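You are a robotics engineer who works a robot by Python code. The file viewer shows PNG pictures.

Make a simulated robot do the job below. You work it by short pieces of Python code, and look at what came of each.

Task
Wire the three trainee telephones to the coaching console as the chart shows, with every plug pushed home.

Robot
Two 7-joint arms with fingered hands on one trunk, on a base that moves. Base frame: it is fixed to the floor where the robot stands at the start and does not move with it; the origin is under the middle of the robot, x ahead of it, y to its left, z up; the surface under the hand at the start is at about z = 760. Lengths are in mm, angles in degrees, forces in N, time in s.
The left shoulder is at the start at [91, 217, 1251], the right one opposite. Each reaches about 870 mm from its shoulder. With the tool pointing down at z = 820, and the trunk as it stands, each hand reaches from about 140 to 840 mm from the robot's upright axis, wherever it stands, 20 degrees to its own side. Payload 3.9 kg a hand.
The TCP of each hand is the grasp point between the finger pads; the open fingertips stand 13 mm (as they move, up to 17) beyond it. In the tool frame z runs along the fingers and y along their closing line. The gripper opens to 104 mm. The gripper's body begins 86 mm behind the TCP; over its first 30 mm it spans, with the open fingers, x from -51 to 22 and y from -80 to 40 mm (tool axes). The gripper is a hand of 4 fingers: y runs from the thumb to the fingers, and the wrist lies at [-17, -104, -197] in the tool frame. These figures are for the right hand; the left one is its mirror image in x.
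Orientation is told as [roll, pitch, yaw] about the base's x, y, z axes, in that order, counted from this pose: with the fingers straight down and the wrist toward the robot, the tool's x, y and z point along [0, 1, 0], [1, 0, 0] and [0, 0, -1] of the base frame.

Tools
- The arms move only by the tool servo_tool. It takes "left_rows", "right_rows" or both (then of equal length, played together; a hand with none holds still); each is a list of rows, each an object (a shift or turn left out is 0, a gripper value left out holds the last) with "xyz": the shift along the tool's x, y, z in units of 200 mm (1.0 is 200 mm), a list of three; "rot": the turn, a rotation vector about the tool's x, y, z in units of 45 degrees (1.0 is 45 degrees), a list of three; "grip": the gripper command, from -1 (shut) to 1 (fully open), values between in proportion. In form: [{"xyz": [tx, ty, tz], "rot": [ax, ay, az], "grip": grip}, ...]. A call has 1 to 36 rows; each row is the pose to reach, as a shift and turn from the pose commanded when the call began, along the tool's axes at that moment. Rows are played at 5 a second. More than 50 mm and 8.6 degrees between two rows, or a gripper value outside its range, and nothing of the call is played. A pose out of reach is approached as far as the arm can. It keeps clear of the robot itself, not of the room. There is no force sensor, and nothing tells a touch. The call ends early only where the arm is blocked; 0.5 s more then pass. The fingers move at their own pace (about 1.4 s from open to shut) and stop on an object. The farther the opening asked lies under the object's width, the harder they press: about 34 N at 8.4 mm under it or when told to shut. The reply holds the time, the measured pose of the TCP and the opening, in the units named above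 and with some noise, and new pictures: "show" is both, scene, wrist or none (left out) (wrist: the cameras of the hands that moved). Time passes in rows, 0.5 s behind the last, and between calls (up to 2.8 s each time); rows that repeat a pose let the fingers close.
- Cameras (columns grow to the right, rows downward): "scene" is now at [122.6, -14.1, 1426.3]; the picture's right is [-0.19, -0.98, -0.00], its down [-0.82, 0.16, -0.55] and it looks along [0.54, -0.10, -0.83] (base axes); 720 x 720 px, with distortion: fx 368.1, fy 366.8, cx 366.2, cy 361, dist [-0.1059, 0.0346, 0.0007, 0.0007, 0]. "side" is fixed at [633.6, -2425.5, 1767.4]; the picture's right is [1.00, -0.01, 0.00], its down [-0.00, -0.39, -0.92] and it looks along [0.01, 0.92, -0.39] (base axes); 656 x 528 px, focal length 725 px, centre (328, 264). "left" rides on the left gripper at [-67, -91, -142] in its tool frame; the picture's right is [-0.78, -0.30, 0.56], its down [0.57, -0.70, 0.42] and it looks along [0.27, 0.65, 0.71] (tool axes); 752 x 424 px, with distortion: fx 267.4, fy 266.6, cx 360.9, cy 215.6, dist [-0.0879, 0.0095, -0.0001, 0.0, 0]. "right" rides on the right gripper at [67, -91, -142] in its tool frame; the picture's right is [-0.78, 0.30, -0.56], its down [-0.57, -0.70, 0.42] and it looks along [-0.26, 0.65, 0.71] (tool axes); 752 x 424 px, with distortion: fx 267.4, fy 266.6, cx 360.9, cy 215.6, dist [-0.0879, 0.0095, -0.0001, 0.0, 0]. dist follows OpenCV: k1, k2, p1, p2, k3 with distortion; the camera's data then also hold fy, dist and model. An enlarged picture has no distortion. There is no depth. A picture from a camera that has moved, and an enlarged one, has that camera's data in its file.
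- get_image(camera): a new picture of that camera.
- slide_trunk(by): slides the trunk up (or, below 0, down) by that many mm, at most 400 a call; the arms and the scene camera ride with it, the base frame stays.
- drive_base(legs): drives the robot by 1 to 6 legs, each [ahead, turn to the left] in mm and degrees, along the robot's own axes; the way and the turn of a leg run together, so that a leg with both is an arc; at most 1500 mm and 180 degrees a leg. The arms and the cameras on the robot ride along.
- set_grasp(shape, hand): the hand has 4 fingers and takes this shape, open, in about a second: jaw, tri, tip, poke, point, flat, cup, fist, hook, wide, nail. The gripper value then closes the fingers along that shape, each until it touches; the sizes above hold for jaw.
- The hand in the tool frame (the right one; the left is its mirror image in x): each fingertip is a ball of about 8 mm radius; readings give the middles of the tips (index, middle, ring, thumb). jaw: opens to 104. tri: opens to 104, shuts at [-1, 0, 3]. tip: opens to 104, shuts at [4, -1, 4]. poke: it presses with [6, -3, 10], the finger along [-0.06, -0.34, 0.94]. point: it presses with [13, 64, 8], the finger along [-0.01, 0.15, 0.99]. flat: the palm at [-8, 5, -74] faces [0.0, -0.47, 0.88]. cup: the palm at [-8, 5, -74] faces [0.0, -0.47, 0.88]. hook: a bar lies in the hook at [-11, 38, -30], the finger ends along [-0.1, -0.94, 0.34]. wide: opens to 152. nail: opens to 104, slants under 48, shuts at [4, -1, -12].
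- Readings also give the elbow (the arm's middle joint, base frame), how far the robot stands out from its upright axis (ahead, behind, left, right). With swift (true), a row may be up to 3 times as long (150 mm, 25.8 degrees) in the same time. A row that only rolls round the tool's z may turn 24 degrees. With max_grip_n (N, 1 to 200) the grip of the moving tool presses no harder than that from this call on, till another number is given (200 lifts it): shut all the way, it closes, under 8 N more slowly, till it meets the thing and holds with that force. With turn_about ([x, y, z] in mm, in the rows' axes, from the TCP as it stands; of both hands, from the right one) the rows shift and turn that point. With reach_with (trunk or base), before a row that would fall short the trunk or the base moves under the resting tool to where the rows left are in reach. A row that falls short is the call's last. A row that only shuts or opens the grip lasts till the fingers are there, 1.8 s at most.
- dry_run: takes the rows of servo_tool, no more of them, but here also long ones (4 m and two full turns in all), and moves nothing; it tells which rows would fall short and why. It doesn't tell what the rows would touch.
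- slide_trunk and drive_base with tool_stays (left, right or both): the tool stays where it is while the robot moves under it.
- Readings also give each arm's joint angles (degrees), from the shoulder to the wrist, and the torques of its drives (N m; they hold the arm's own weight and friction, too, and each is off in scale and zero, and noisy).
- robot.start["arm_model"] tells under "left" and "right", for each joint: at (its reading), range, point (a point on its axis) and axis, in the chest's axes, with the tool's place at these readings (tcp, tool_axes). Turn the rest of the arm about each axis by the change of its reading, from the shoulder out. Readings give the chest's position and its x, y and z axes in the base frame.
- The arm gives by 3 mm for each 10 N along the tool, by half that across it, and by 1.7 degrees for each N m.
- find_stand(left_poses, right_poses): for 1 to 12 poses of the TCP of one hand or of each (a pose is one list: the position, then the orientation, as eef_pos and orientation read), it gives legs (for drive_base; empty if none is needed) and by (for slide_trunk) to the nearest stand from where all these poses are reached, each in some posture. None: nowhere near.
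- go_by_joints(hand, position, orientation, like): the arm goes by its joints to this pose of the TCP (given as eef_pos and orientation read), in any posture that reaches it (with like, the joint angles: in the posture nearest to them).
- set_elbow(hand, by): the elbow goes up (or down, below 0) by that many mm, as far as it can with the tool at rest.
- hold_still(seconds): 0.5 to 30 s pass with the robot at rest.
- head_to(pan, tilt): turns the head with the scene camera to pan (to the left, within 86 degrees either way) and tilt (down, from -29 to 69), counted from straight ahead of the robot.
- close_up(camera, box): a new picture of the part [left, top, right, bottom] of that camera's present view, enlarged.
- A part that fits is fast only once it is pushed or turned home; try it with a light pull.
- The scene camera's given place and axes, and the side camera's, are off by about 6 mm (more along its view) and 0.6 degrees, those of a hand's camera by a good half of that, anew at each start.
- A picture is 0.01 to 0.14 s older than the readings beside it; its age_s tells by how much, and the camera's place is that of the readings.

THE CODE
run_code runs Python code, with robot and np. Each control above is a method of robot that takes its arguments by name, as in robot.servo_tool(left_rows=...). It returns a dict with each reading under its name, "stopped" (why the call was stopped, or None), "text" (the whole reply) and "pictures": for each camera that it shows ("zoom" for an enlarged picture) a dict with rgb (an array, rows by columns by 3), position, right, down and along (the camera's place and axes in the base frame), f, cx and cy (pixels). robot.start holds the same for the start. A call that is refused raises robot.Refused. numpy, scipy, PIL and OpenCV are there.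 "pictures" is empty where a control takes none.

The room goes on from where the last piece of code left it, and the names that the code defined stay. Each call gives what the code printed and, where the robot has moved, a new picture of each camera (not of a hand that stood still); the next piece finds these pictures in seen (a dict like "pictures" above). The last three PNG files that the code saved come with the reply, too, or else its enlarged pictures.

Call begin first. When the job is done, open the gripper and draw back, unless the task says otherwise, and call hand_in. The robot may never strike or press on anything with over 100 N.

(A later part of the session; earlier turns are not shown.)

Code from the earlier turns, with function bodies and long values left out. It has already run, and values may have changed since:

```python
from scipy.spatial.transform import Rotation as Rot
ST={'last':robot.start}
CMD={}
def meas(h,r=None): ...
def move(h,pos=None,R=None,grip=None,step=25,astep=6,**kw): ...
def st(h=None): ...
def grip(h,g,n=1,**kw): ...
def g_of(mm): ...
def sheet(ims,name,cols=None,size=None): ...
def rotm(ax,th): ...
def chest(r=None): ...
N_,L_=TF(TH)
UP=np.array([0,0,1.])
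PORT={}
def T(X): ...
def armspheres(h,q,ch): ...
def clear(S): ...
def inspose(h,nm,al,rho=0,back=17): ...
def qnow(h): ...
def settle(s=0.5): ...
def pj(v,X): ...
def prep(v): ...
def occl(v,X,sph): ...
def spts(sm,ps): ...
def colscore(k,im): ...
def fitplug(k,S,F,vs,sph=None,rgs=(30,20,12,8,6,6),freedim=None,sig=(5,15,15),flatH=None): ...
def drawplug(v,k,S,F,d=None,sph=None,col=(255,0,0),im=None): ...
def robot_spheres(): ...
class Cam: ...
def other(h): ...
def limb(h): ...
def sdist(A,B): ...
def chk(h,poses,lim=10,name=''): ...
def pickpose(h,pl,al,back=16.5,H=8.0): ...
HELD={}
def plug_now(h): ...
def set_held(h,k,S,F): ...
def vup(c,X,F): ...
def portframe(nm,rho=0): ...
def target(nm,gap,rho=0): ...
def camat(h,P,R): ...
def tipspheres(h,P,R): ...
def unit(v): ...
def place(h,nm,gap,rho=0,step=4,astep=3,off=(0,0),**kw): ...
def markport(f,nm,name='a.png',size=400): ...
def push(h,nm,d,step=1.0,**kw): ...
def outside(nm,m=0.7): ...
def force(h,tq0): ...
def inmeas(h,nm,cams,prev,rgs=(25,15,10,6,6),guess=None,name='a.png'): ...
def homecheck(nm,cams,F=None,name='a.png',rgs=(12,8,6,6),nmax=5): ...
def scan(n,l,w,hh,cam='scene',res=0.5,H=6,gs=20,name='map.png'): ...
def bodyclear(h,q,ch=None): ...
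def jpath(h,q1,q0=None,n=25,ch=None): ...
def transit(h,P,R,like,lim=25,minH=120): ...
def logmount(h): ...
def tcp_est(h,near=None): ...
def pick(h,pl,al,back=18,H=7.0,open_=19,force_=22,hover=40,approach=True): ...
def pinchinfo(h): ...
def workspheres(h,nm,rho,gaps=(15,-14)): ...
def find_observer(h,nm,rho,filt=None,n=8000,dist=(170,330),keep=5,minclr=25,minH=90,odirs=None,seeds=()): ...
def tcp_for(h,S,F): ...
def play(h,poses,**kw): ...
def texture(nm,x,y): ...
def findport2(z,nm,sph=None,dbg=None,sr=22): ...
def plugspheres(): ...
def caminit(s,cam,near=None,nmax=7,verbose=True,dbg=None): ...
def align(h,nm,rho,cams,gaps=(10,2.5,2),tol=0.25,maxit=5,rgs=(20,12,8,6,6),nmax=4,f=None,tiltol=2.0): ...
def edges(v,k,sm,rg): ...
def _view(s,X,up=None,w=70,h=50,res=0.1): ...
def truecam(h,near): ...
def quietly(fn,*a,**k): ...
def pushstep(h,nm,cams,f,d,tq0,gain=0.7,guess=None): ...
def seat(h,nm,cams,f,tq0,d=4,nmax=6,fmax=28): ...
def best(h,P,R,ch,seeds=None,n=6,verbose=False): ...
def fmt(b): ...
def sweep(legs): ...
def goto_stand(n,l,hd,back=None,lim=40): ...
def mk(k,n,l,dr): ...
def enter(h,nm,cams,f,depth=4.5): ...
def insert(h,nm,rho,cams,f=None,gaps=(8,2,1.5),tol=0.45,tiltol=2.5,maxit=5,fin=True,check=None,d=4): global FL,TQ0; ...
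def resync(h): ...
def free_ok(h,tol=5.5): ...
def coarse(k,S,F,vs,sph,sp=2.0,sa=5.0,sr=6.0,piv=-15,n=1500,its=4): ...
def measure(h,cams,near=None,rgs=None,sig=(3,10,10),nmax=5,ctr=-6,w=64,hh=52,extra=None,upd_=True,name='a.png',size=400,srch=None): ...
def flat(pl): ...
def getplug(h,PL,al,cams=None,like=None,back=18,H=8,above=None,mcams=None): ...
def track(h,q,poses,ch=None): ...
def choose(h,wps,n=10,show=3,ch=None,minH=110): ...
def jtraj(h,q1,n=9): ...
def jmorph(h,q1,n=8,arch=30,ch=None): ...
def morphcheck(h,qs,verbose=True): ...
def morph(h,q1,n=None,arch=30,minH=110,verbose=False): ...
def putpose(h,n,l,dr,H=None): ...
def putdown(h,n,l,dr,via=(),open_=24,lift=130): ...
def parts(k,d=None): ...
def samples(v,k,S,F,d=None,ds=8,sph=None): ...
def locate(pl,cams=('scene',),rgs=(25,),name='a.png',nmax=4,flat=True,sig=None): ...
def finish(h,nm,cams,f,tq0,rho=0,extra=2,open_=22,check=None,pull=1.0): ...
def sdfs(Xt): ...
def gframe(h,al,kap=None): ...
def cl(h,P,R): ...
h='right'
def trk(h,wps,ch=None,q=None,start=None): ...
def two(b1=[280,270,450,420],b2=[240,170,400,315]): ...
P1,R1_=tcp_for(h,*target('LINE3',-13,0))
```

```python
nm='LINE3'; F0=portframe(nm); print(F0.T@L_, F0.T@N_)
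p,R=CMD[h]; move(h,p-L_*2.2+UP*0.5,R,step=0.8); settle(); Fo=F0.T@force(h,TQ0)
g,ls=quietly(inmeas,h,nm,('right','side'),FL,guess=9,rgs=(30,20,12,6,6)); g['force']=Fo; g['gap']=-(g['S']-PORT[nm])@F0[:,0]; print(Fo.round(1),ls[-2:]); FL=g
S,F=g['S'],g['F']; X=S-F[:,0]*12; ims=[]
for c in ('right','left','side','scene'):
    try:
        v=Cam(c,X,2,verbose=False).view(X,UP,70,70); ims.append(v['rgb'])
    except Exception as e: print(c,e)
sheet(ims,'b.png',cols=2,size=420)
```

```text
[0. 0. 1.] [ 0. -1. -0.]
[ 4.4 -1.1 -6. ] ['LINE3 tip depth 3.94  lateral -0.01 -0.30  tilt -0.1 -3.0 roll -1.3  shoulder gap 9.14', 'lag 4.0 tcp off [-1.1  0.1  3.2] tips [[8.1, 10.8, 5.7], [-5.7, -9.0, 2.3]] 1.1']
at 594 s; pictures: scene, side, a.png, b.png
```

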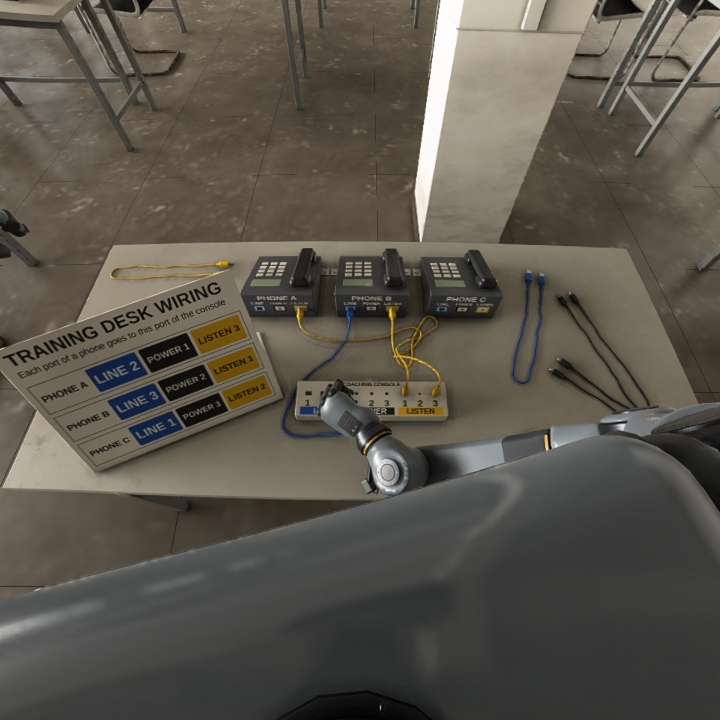

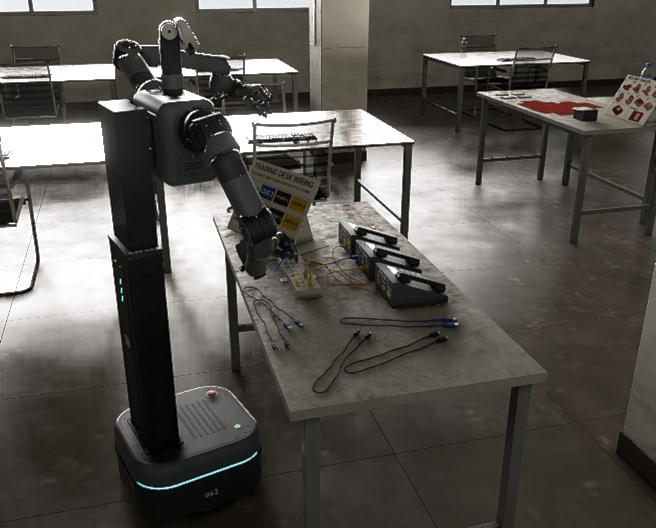

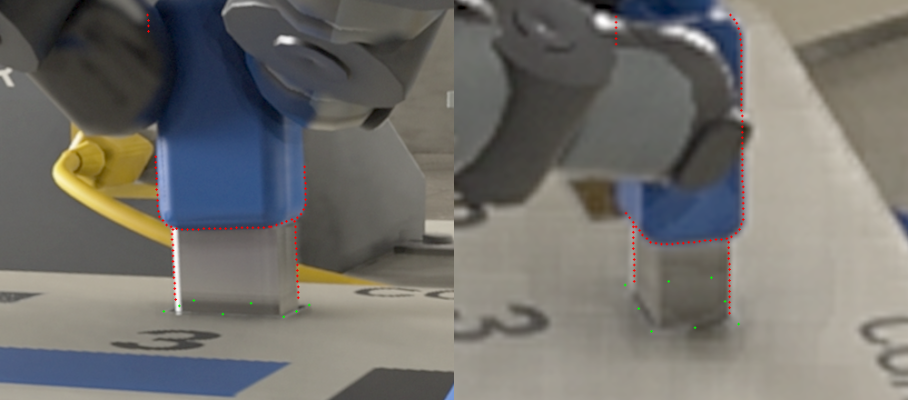

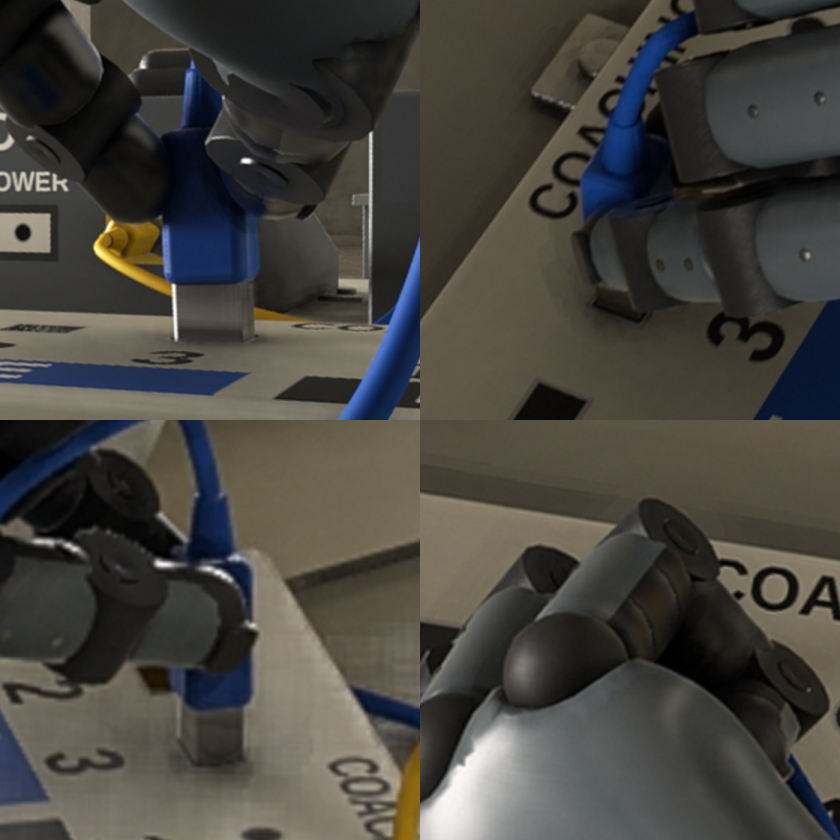

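```python
cams=('right','side')
p,R=CMD[h]; move(h,p-L_*0.8,R,step=0.8)
for i in range(2):
    FL=pushstep(h,nm,cams,FL,3,TQ0)
    if FL['gap']<0.5: break
```

```text
push 3.0 lat [-0.  -0.9] F [ 5.7 -1.8 -5.5] | LINE3 tip depth 5.87  lateral -0.06 -0.20  tilt -0.1 -1.9 roll -1.6  shoulder gap 7.22 | lag 5.1 tcp off [-3.3  0.6  2.8] tips [[8.1, 10.8, 5.7], [-5.7, -9.0, 2.3]] 1.2 [(59, 0.4), (65, 0.4)]
push 3.0 lat [-0.  -0.5] F [ 7.2 -1.3 -6.8] | LINE3 tip depth 7.01  lateral 0.18 -0.15  tilt -1.3 -0.6 roll -2.2  shoulder gap 6.08 | lag 7.0 tcp off [-3.   2.1  4.5] tips [[8.1, 10.8, 5.7], [-5.7, -9.0, 2.3]] 1.2 [(49, 0.3), (63, 0.3)]
at 598 s; pictures: scene, right, side, a.png
```

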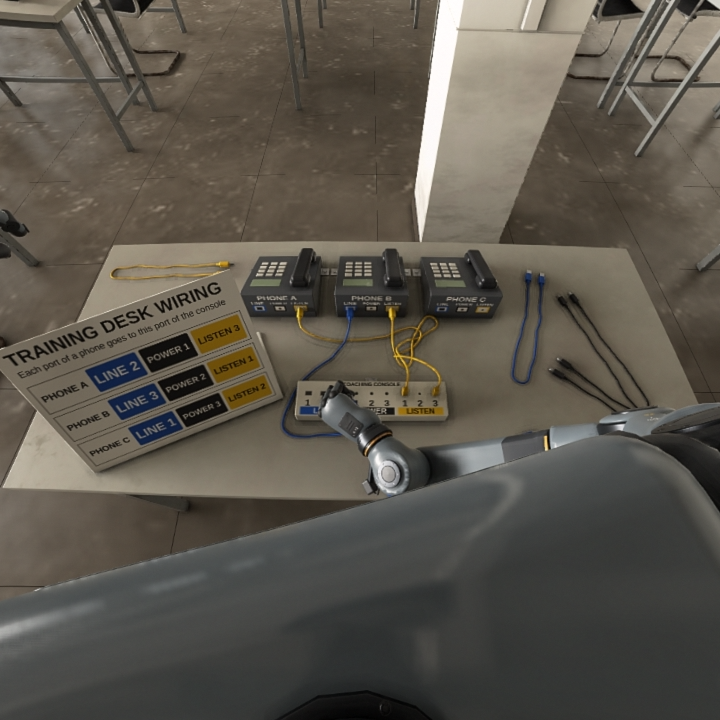

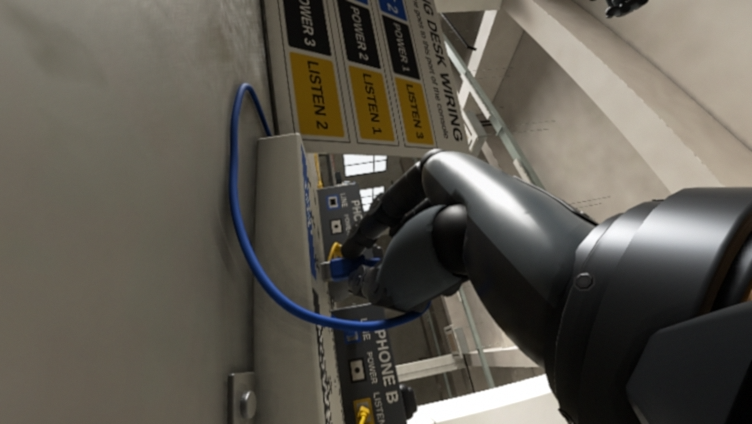

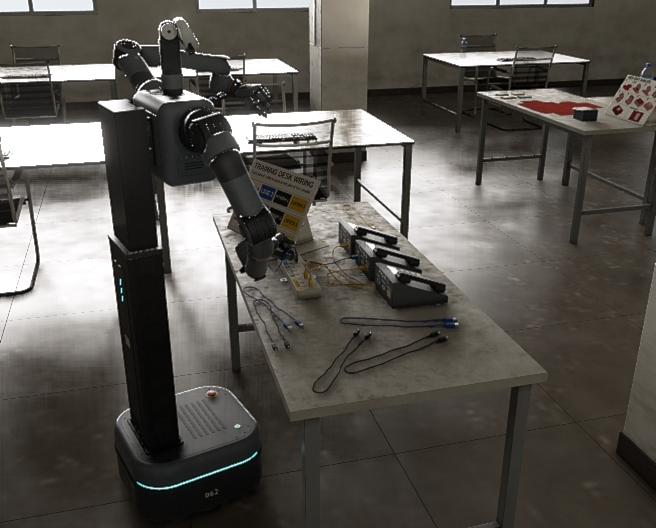

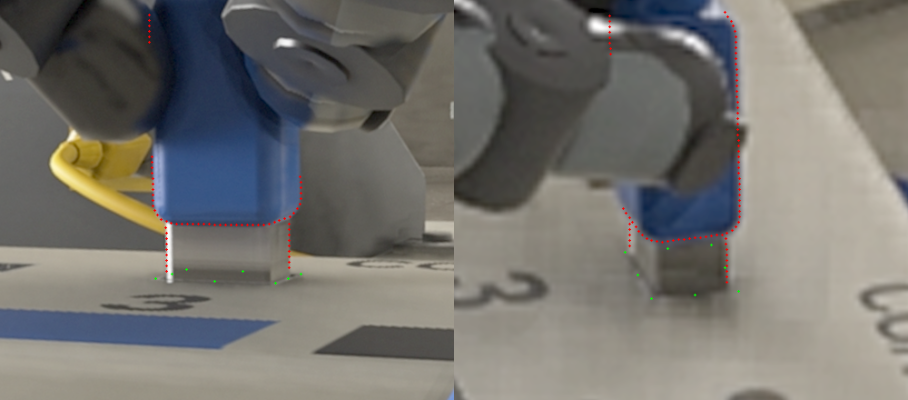

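```python
for i in range(4):
    FL=pushstep(h,nm,cams,FL,3,TQ0)
    if FL['gap']<0.5 or FL['force'][0]>26: break
```

```text
push 3.0 lat [-0.3 -0.2] F [10.4 -3.  -6.7] | LINE3 tip depth 7.78  lateral 0.13 -0.20  tilt 0.6 -2.1 roll -1.5  shoulder gap 5.31 | lag 9.2 tcp off [-6.   1.4  3.8] tips [[8.1, 10.8, 5.7], [-6.5, -7.8, 1.9]] 1.1 [(49, 0.4), (57, 0.3)]
push 3.0 lat [ 0.2 -0.5] F [12.2 -2.2 -6.1] | LINE3 tip depth 8.33  lateral -0.02 -0.41  tilt -1.2 -2.9 roll -1.0  shoulder gap 4.75 | lag 11.7 tcp off [-5.2  3.1  4.8] tips [[8.1, 10.8, 5.7], [-8.1, -7.5, 0.6]] 0.8 [(45, 0.3), (58, 0.2)]
push 3.0 lat [-0.3 -0.7] F [15.2 -4.1 -5.5] | LINE3 tip depth 8.50  lateral 0.42 -0.41  tilt -0.1 -2.1 roll -2.3  shoulder gap 4.59 | lag 14.5 tcp off [-7.3  2.6  5. ] tips [[7.6, 11.5, 4.8], [-8.3, -6.5, 1.3]] 0.7 [(44, 0.4), (60, 0.4)]
push 3.0 lat [-0.  -0.5] F [18.4 -4.8 -5.9] | LINE3 tip depth 9.19  lateral 0.37 -0.25  tilt -0.8 -2.2 roll -2.6  shoulder gap 3.90 | lag 16.8 tcp off [-8.4  2.5  5.4] tips [[7.9, 12.0, 5.9], [-9.0, -5.2, -0.6]] 0.4 [(42, 0.4), (56, 0.1)]
at 605 s; pictures: scene, right, side, a.png
```

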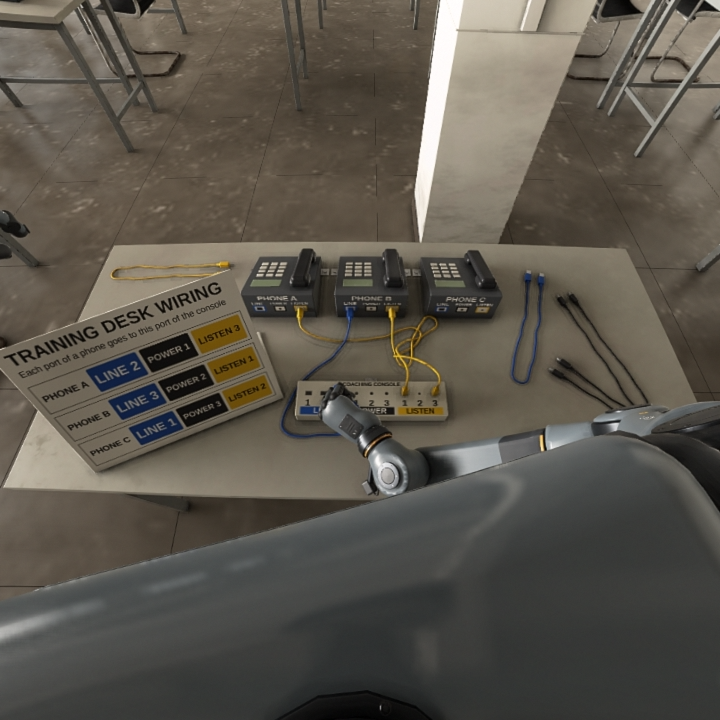

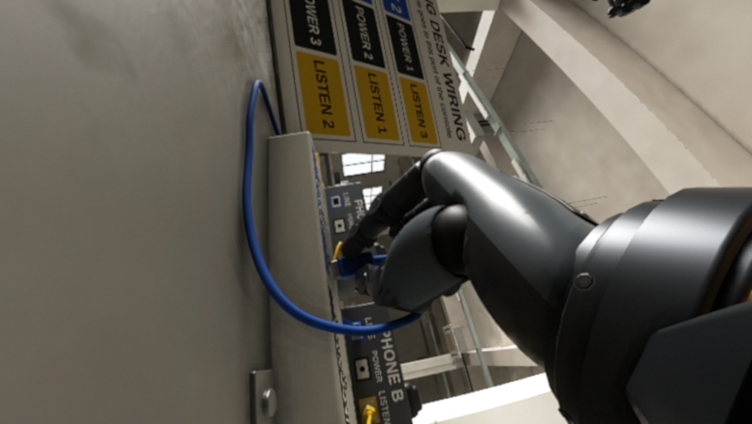

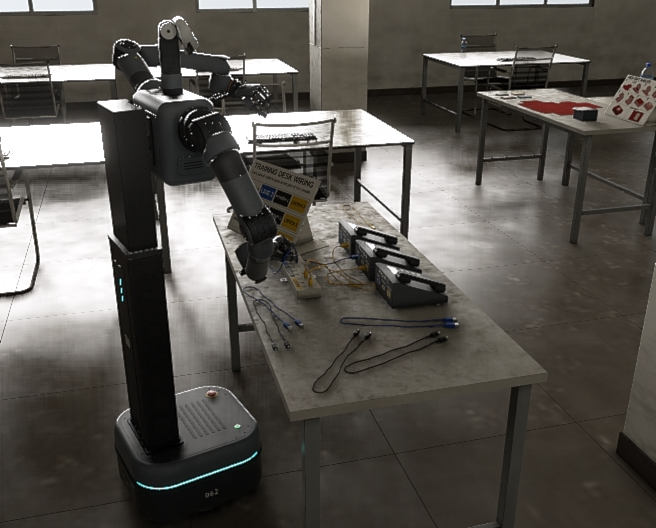

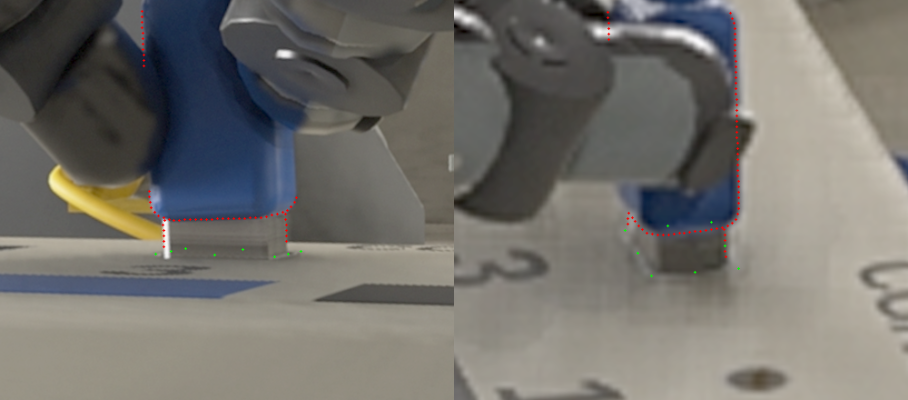

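```python
print('clear now',cl(h,*meas(h)), clear(armspheres(h,qnow(h),chest()))[:2])
p,R=CMD[h]; move(h,p+UP*10+L_*3,R,step=2.5); settle(); print((F0.T@force(h,TQ0)).round(1))
grip(h,g_of(22),3); HELD[h]=None; settle()
P,R=inspose(h,nm,60,0,back=17+4); print(T(P),T(meas(h)[0]),np.degrees(Rot.from_matrix(R.T@meas(h)[1]).magnitude()),cl(h,P-UP*10,R))
g=homecheck(nm,cams,F=F0)
```

```text
clear now {'table': 19, 'console': 3} (np.float64(35.603772588282254), 'table')
[-0.6 -3.2 -4.9]
[-0.99 70.25 58.81] [-4.96 67.09 52.  ] 12.668432141781228 {'table': 18, 'console': 5}
LINE3 tip depth 12.32  lateral 1.13 0.60  tilt 2.7 0.1 roll -1.6  shoulder gap 0.77
[(87, 0.2), (76, 0.3)]
at 609 s; pictures: scene, right, side, a.png
```

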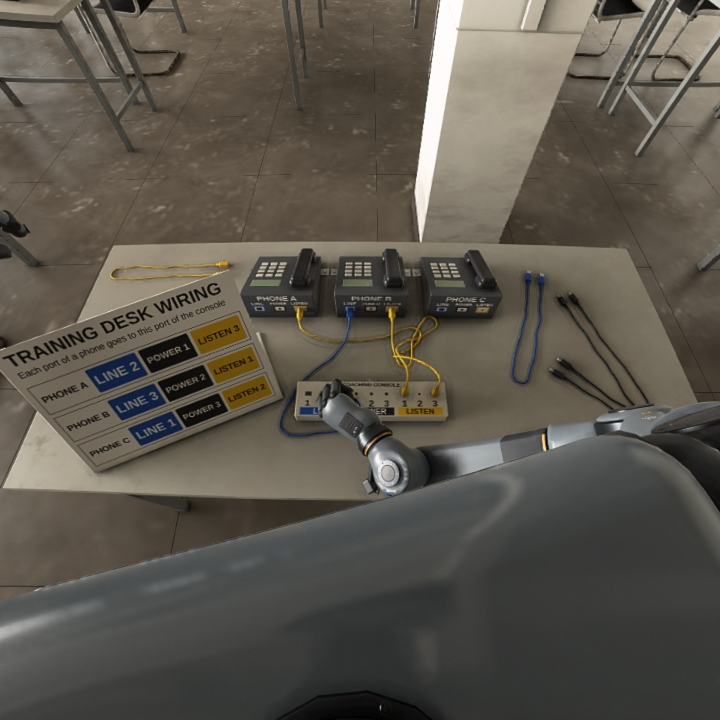

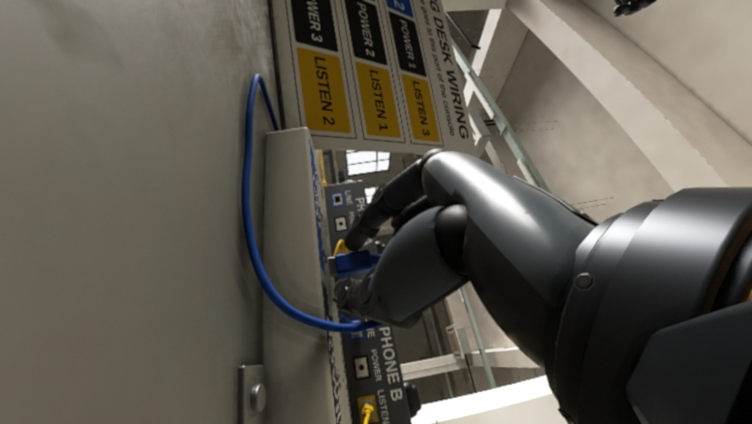

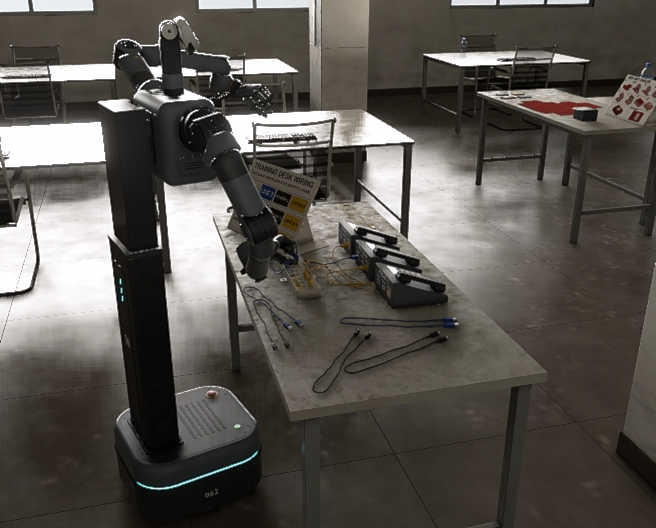

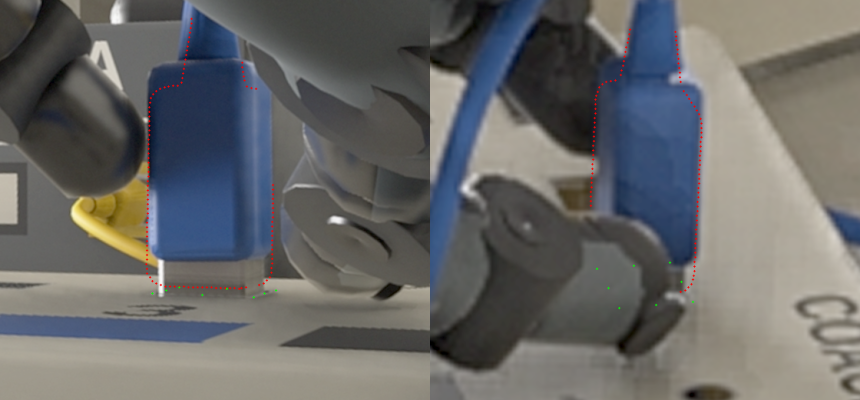

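```python
P,R=inspose(h,nm,56,0,back=17+4); P=P-N_*1.0
grip(h,g_of(25),1)
move(h,P,R,step=2.5,astep=2.5); settle()
e=tcp_est(h,PORT[nm])-CMD[h][0]; print('tcp error',e.round(1)); CMD[h]=(CMD[h][0]+e,CMD[h][1]); move(h,P,R,step=2); settle()
def shots(X,cams=('right','side'),w=70,name='b.png',size=420,up=None):
    ims=[]
    for c in cams:
        try: ims.append(Cam(c,X,2,verbose=False).view(X,UP if up is None else up,w,w)['rgb'])
        except Exception as e: print(c,e)
    sheet(ims,name,size=size); return ims
shots(PORT[nm]+UP*18); print(ST['last'][h+'_fingertips'][::3])
```

```text
tcp error [ 0.4 -0.3  0.7]
[[8.3, 19.4, 4.1], [-1.4, -21.2, 3.7]]
at 612 s; pictures: scene, right, side, b.png
```

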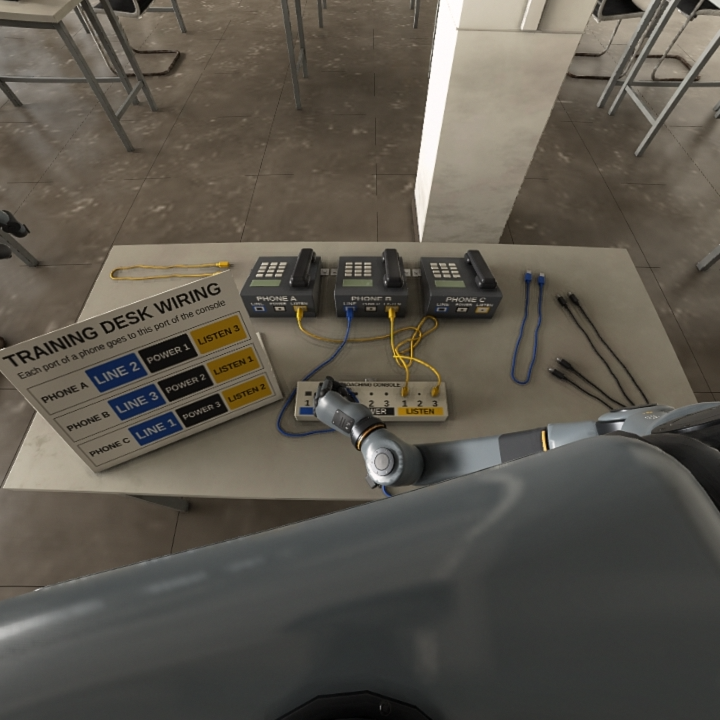

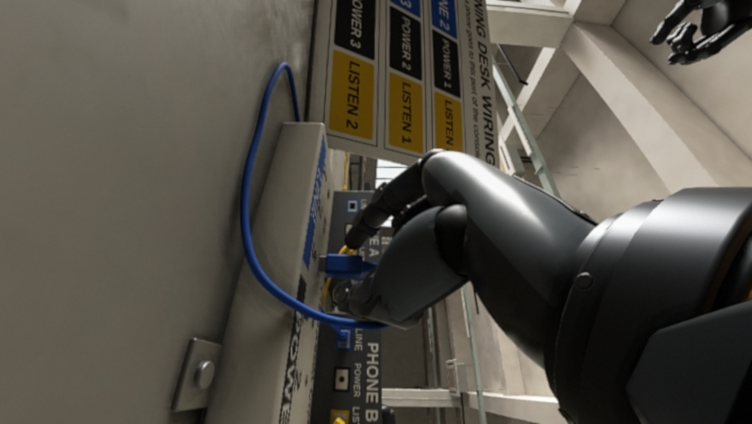

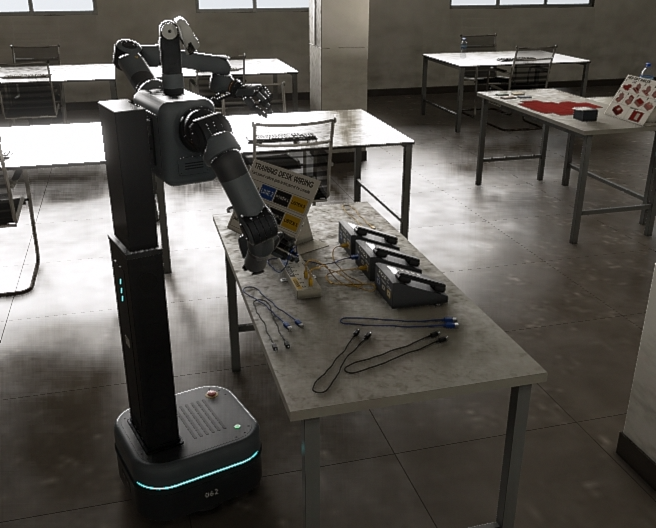

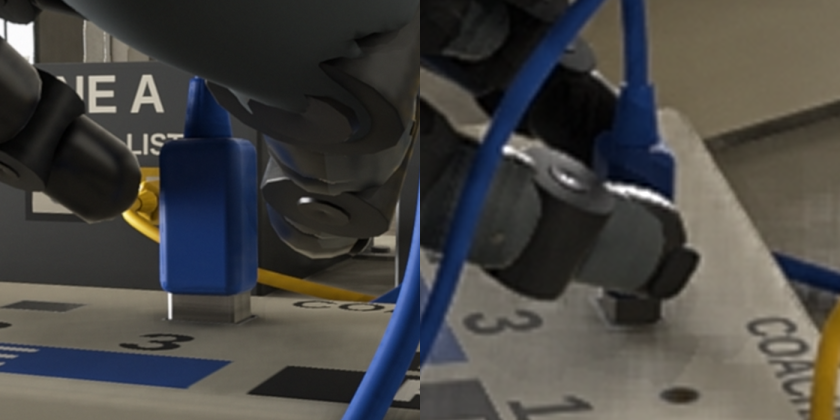

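```python
TQ0=np.mean([settle()[h+'_joint torques'] for i in range(2)],0)
grip(h,-1,3,max_grip_n=24); print(ST['last'][h+'_fingertips'][::3],ST['last'][h+'_finger_gap'])
set_held(h,'LINE',PORT[nm]+UP*4,F0)
for i in range(5):
    FL=pushstep(h,nm,cams,FL,3.5,TQ0,guess=max(0,FL['gap']-1))
    if FL['gap']<0.5 or FL['force'][0]>26: break
```

```text
[[8.2, 9.7, 3.7], [-1.3, -12.2, 2.9]] 9.6
push 3.5 lat [-0.2 -0.5] F [ 4.4 -0.9 -1.3] | LINE3 tip depth 8.54  lateral 0.37 -0.39  tilt 1.1 -2.4 roll -2.5  shoulder gap 4.54 | lag 4.0 tcp off [-2.1  0.1  1.7] tips [[8.9, 10.5, 4.3], [-0.6, -12.5, 2.3]] 9.7 [(50, 0.2), (44, 0.1)]
push 3.5 lat [ 0.3 -0.6] F [ 7.7 -2.  -3. ] | LINE3 tip depth 8.90  lateral 0.34 -0.32  tilt 1.1 -3.3 roll -2.8  shoulder gap 4.18 | lag 7.2 tcp off [-2.7  0.4  2.1] tips [[8.9, 10.5, 4.3], [-4.0, -11.4, 0.5]] 9.0 [(54, 0.3), (44, 0.2)]
push 3.5 lat [ 0.3 -0.8] F [10.2 -1.5 -4. ] | LINE3 tip depth 8.92  lateral 0.31 -0.35  tilt 1.2 -3.7 roll -2.5  shoulder gap 4.15 | lag 10.6 tcp off [-4.8  0.4  3.7] tips [[8.9, 10.5, 4.3], [-5.0, -10.8, 0.3]] 9.1 [(54, 0.4), (44, 0.2)]
push 3.5 lat [ 0.3 -0.9] F [12.5 -1.6 -3.1] | LINE3 tip depth 9.01  lateral 0.63 -0.23  tilt 0.8 -4.1 roll -2.9  shoulder gap 4.06 | lag 14.1 tcp off [-6.3  1.   3.1] tips [[8.9, 10.5, 4.3], [-6.4, -9.4, 1.1]] 9.0 [(50, 0.4), (42, 0.4)]
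push 3.5 lat [ 0.2 -1. ] F [16.9 -2.4 -3.4] | LINE3 tip depth 9.15  lateral 0.75 -0.65  tilt 1.0 -4.5 roll -3.2  shoulder gap 3.91 | lag 17.4 tcp off [-8.1  3.4  3.7] tips [[8.9, 10.5, 4.3], [-7.2, -7.6, 0.2]] 8.6 [(45, 0.4), (47, 0.2)]
at 625 s; pictures: scene, right, side, a.png
```

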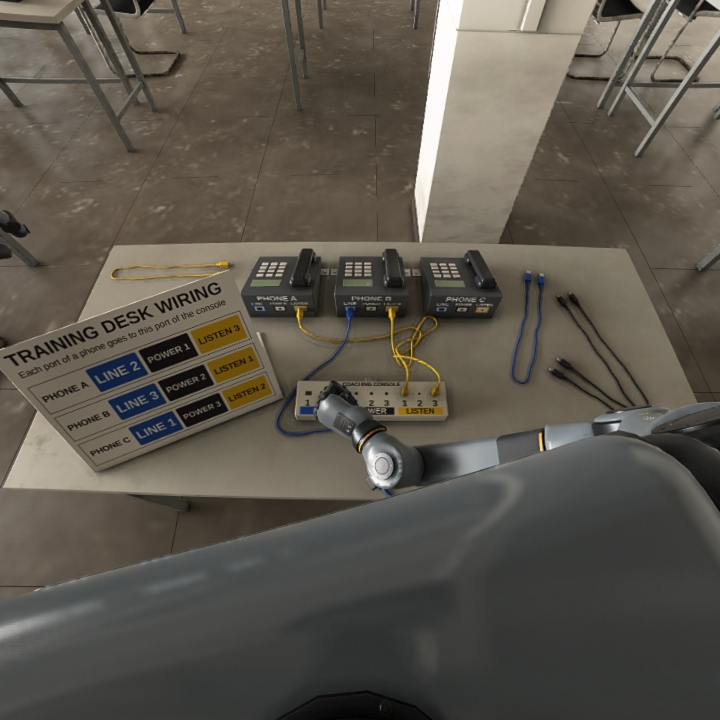

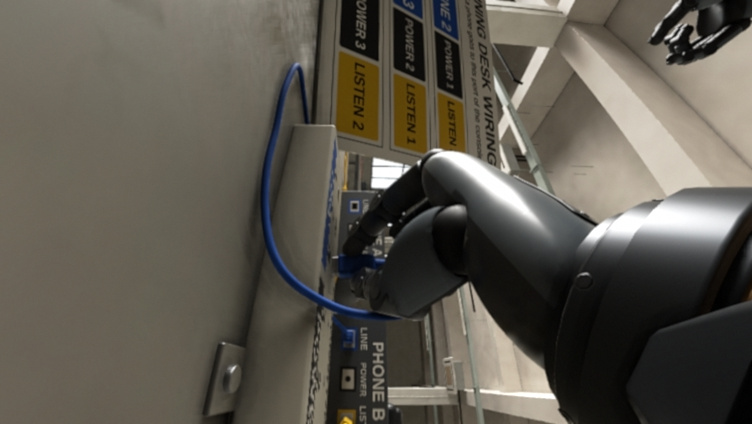

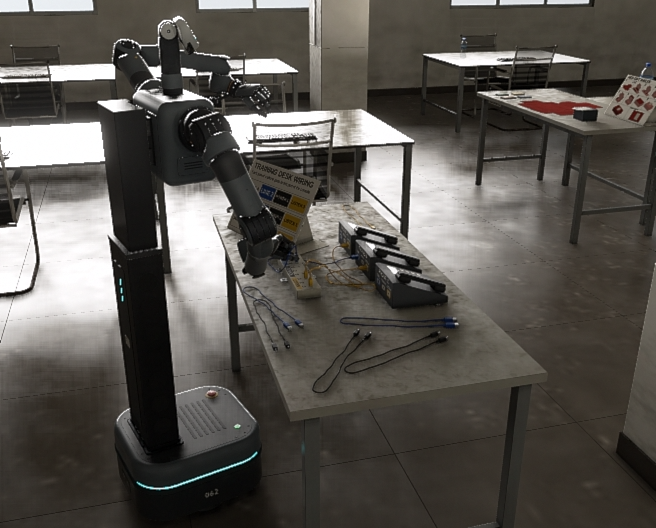

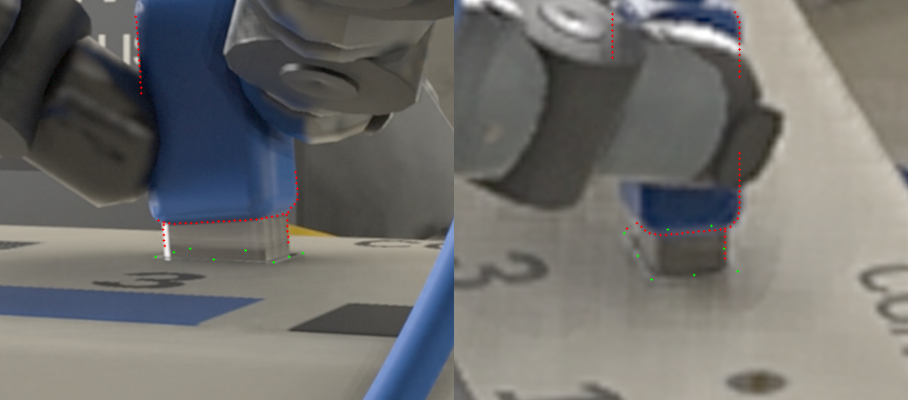

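```python
p,R=CMD[h]; c=PORT[nm]+UP*16; pm,Rm=meas(h); print(cl(h,pm,Rm))
Q=rotm(N_,np.radians(7)); cc=c+(p-pm)
print(cl(h,c+Q@(pm-c)-UP*5,Q@Rm)); trk(h,[(c+Q@(pm-c)-UP*5,Q@Rm)])
move(h,cc+Q@(p-cc)-L_*0.5,Q@R,step=1,astep=1.5); settle(); Fo=F0.T@force(h,TQ0)
g,ls=quietly(inmeas,h,nm,cams,FL,guess=2.5,rgs=(30,20,12,6,6)); g['force']=Fo; g['gap']=-(g['S']-PORT[nm])@F0[:,0]; print(Fo.round(1),ls[-2:]); FL=g
```

```text
{'table': 28, 'console': 7}
{'table': 14, 'console': -1}
[-6. 70. 45.] q [ 12.  38. -80.  84. -87. -50.  84.] m 60 clr 35 body 154 other 314
[14.4 -2.5 -4.2] ['LINE3 tip depth 9.35  lateral 0.83 -0.58  tilt 1.0 -3.8 roll -3.1  shoulder gap 3.72', 'lag 17.1 tcp off [-7.3  2.5  2.7] tips [[7.9, 12.3, 3.7], [-8.4, -7.1, -0.1]] 8.8']
at 627 s; pictures: scene, right, side, a.png
```

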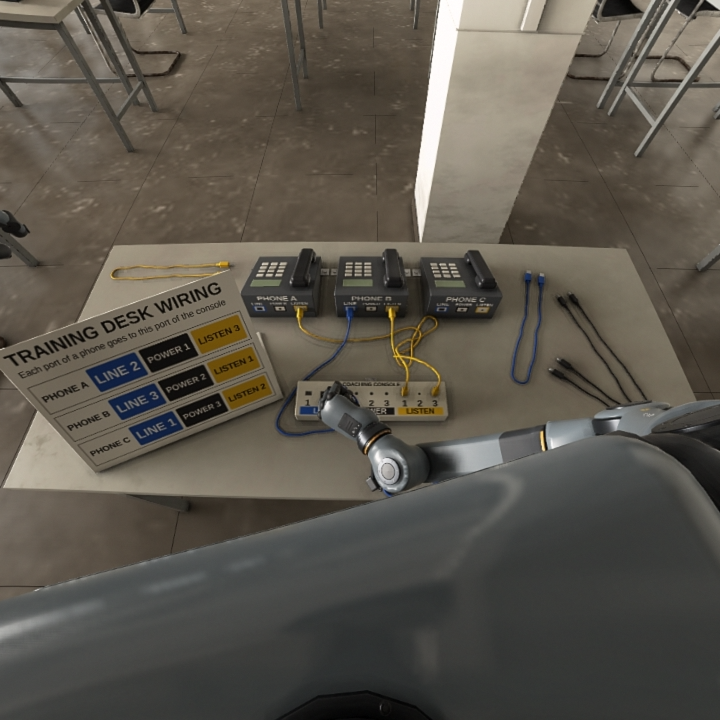

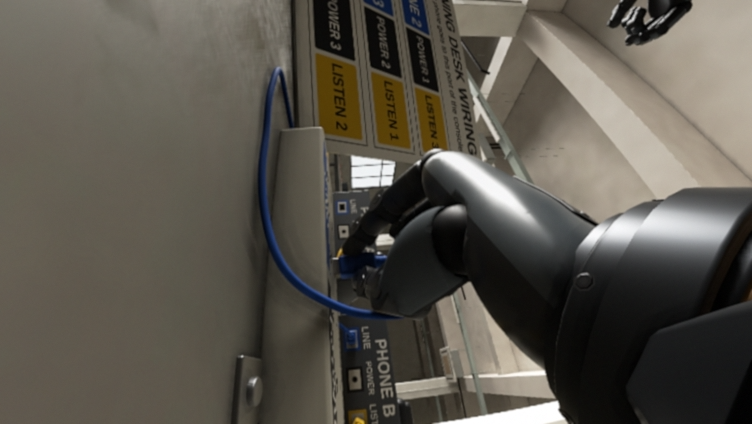

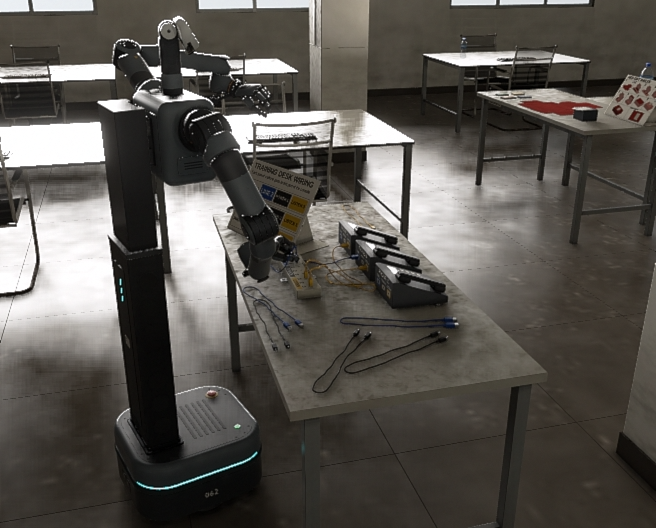

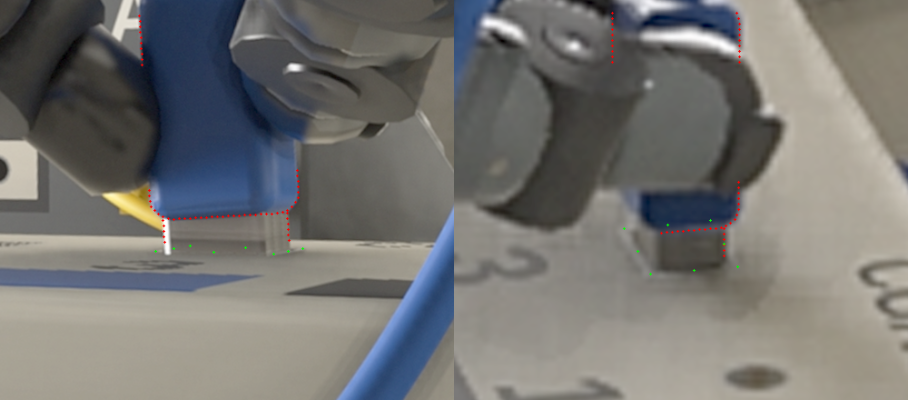

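```python
def wig(h,nm,dl=(0,0,0),rv=(0,0,0),c=None,guess=None,cams_=None,step=1):
    """shift dl (N,L,H) and turn rv (deg about N,L,UP) round the plug, then measure"""
    global FL
    F0=portframe(nm); B=np.stack([N_,L_,UP],1); p,R=CMD[h]; pm,Rm=meas(h); c=PORT[nm]-F0[:,0]*16 if c is None else c
    Q=Rot.from_rotvec(B@np.radians(rv)).as_matrix(); cc=c+(p-pm)
    move(h,cc+Q@(p-cc)+B@np.array(dl,float),Q@R,step=step,astep=1.5); settle(); Fo=F0.T@force(h,TQ0)
    g,ls=quietly(inmeas,h,nm,cams_ or cams,FL,guess=max(0,FL['gap']-1.5) if guess is None else guess,rgs=(40,20,12,6,6)); g['force']=Fo; g['gap']=-(g['S']-PORT[nm])@F0[:,0]; print('F',Fo.round(1),'|',ls[-2],'|',ls[-1],g['rms'],cl(h,*meas(h))); FL=g; return g
wig(h,nm,(0,-2.5,-2),(0,0,-5))
if FL['gap']>0.6: wig(h,nm,(0,-1,-2.5))
```

```text
F [11.2 -1.7 -7.9] | LINE3 tip depth 13.20  lateral 1.05 -0.52  tilt 0.8 -2.7 roll -4.2  shoulder gap -0.11 | lag 15.2 tcp off [-5.5  2.6  5. ] tips [[7.9, 12.3, 3.7], [-8.4, -7.1, -0.1]] 8.8 [(25, 0.5), (37, 0.1)] {'table': 15, 'console': -1}
at 628 s; pictures: scene, right, side, a.png
```

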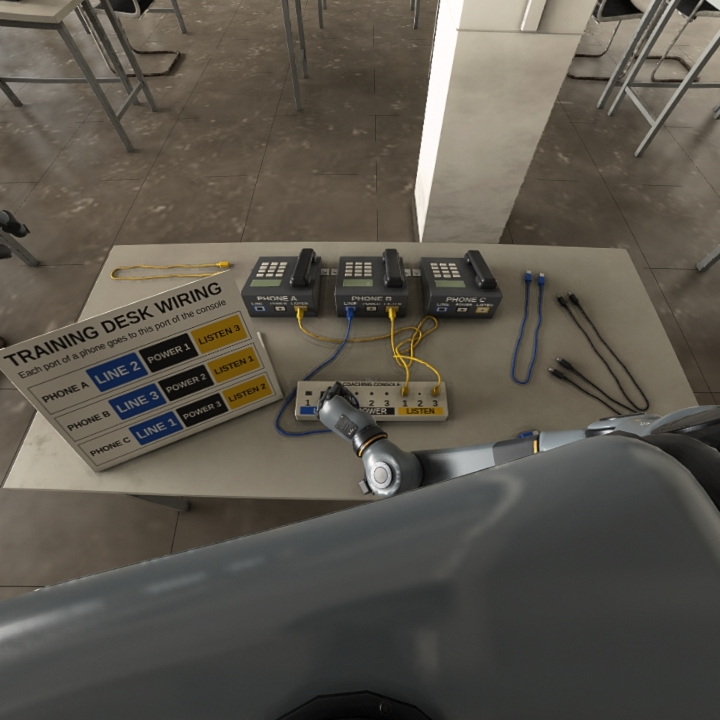

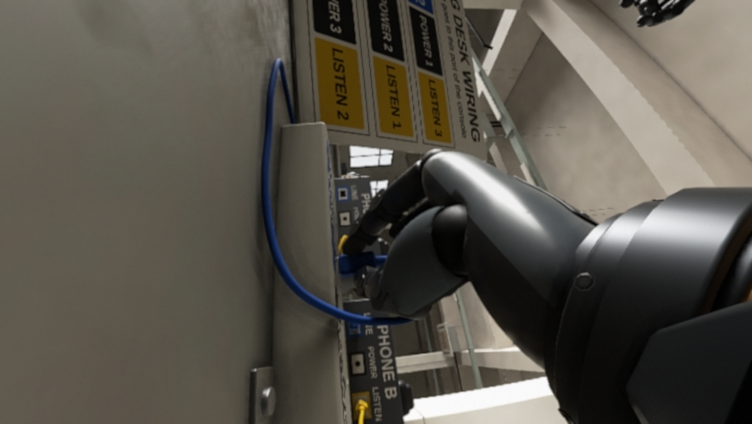

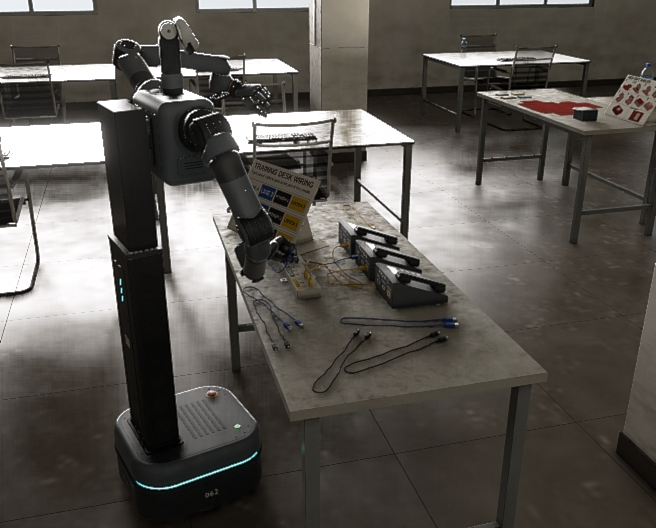

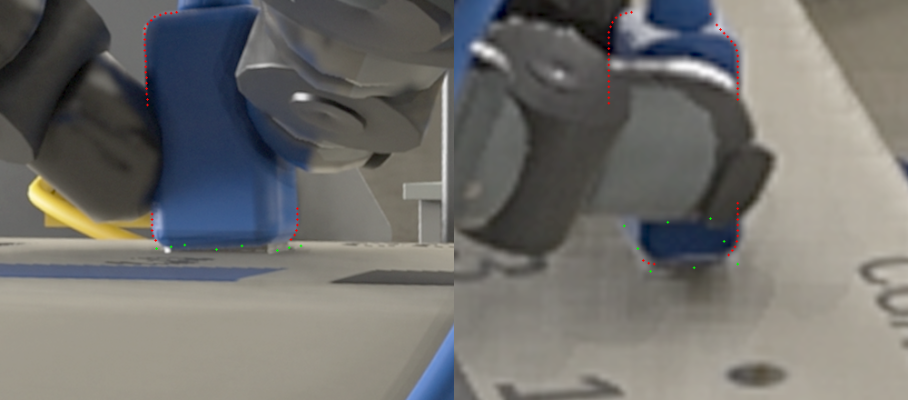

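```python
wig(h,nm,(0,1,-3.5),guess=0.3)
ims=[]
for c in cams: ims.append(Cam(c,PORT[nm],2,verbose=False).view(PORT[nm]+UP*3,UP,26,18)['rgb'])
sheet(ims,'b.png',size=520)
```

```text
F [16.8 -2.1 -5.4] | LINE3 tip depth 12.71  lateral 0.32 -0.08  tilt -0.0 -2.5 roll -3.7  shoulder gap 0.38 | lag 19.2 tcp off [-8.4  2.7  5.5] tips [[7.9, 12.3, 3.7], [-8.4, -7.1, -0.1]] 8.8 [(21, 0.3), (44, 0.3)] {'table': 14, 'console': -1}
at 630 s; pictures: scene, side, a.png, b.png
```

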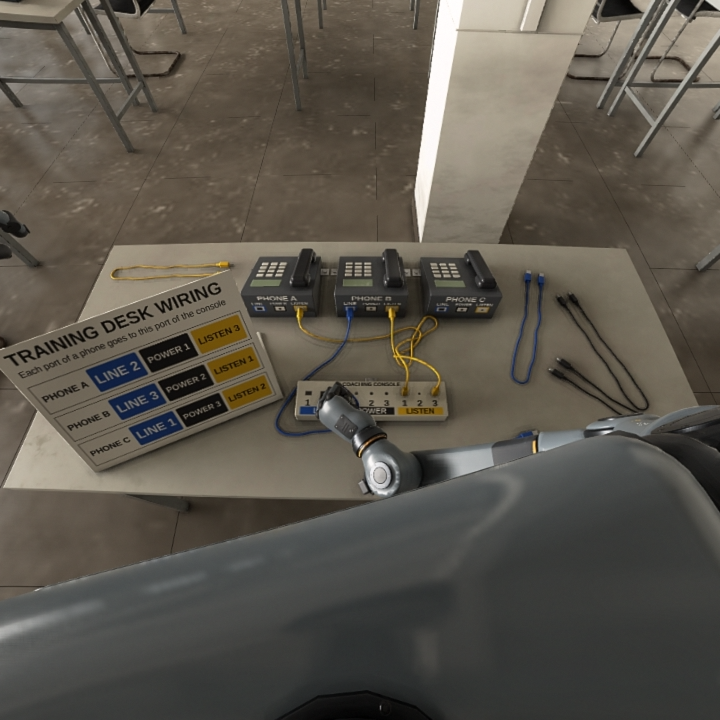

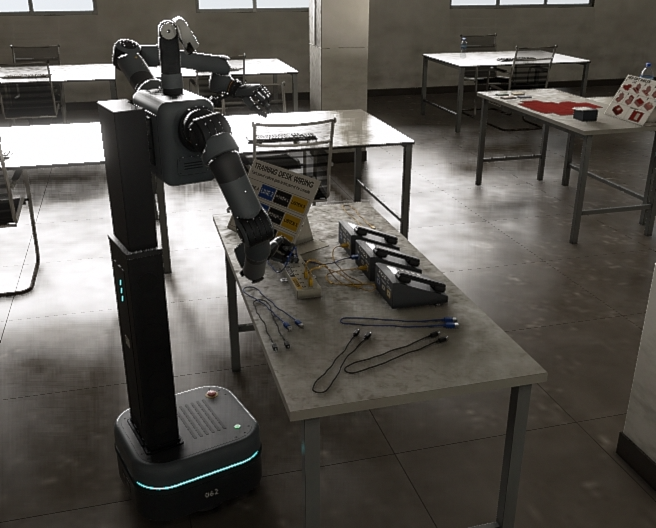

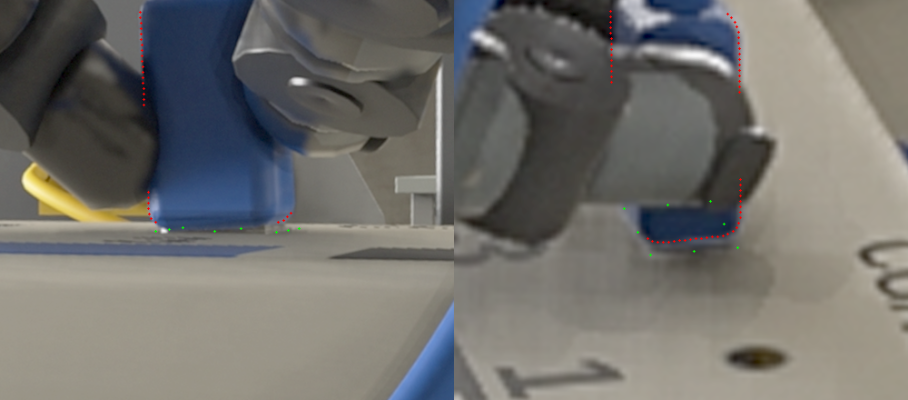

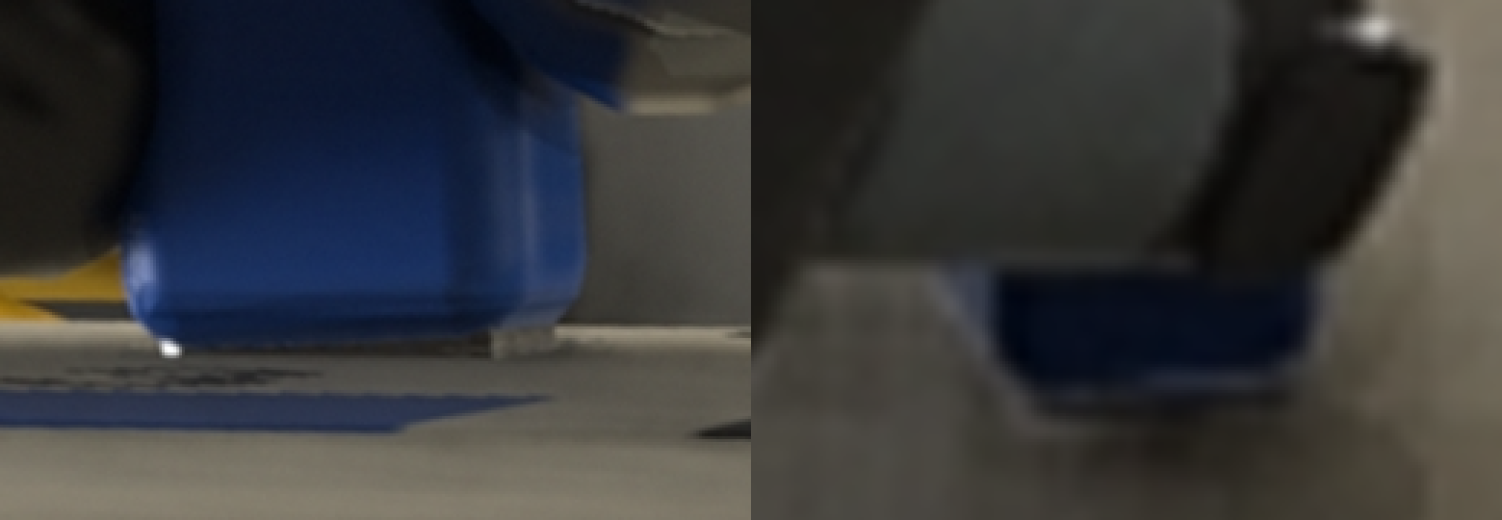

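```python
p,R=CMD[h]; move(h,p+UP*7+L_*3,R,step=2); settle(); print((F0.T@force(h,TQ0)).round(1))
g=finish(h,nm,cams,FL,TQ0,0,extra=0)
def seatview(nm,cams,name='b.png',size=420):
    F0=portframe(nm); X=PORT[nm]-F0[:,0]*3; ims=[]
    for c in cams: ims.append(Cam(c,PORT[nm],2,verbose=False).view(X,UP,26,22)['rgb'])
    sheet(ims,name,size=size); return ims
seatview(nm,cams); st(h)
```

```text
[ 4.5 -1.5 -2.1]
pressed 4.4 N, pulled -1.8 N
LINE3 tip depth 12.85  lateral -0.10 -0.20  tilt -0.2 0.1 roll -1.0  shoulder gap 0.25
[(96, 0.4), (91, 0.7)]
right [488.9, -94.6, 861.1] [-53.3, -22.0, 89.1] gap 25.7 q [4.6, 40.3, -79.8, 99.6, -81.0, -57.4, 67.0] elb [433.9, -536.9, 1080.6]
t 639.4 base [149.8, -253.5, 30.0] chest [148.7, -252.1, 1318.7] head [-15.7, 61.2]
at 639 s; pictures: scene, right, side, a.png, b.png
```

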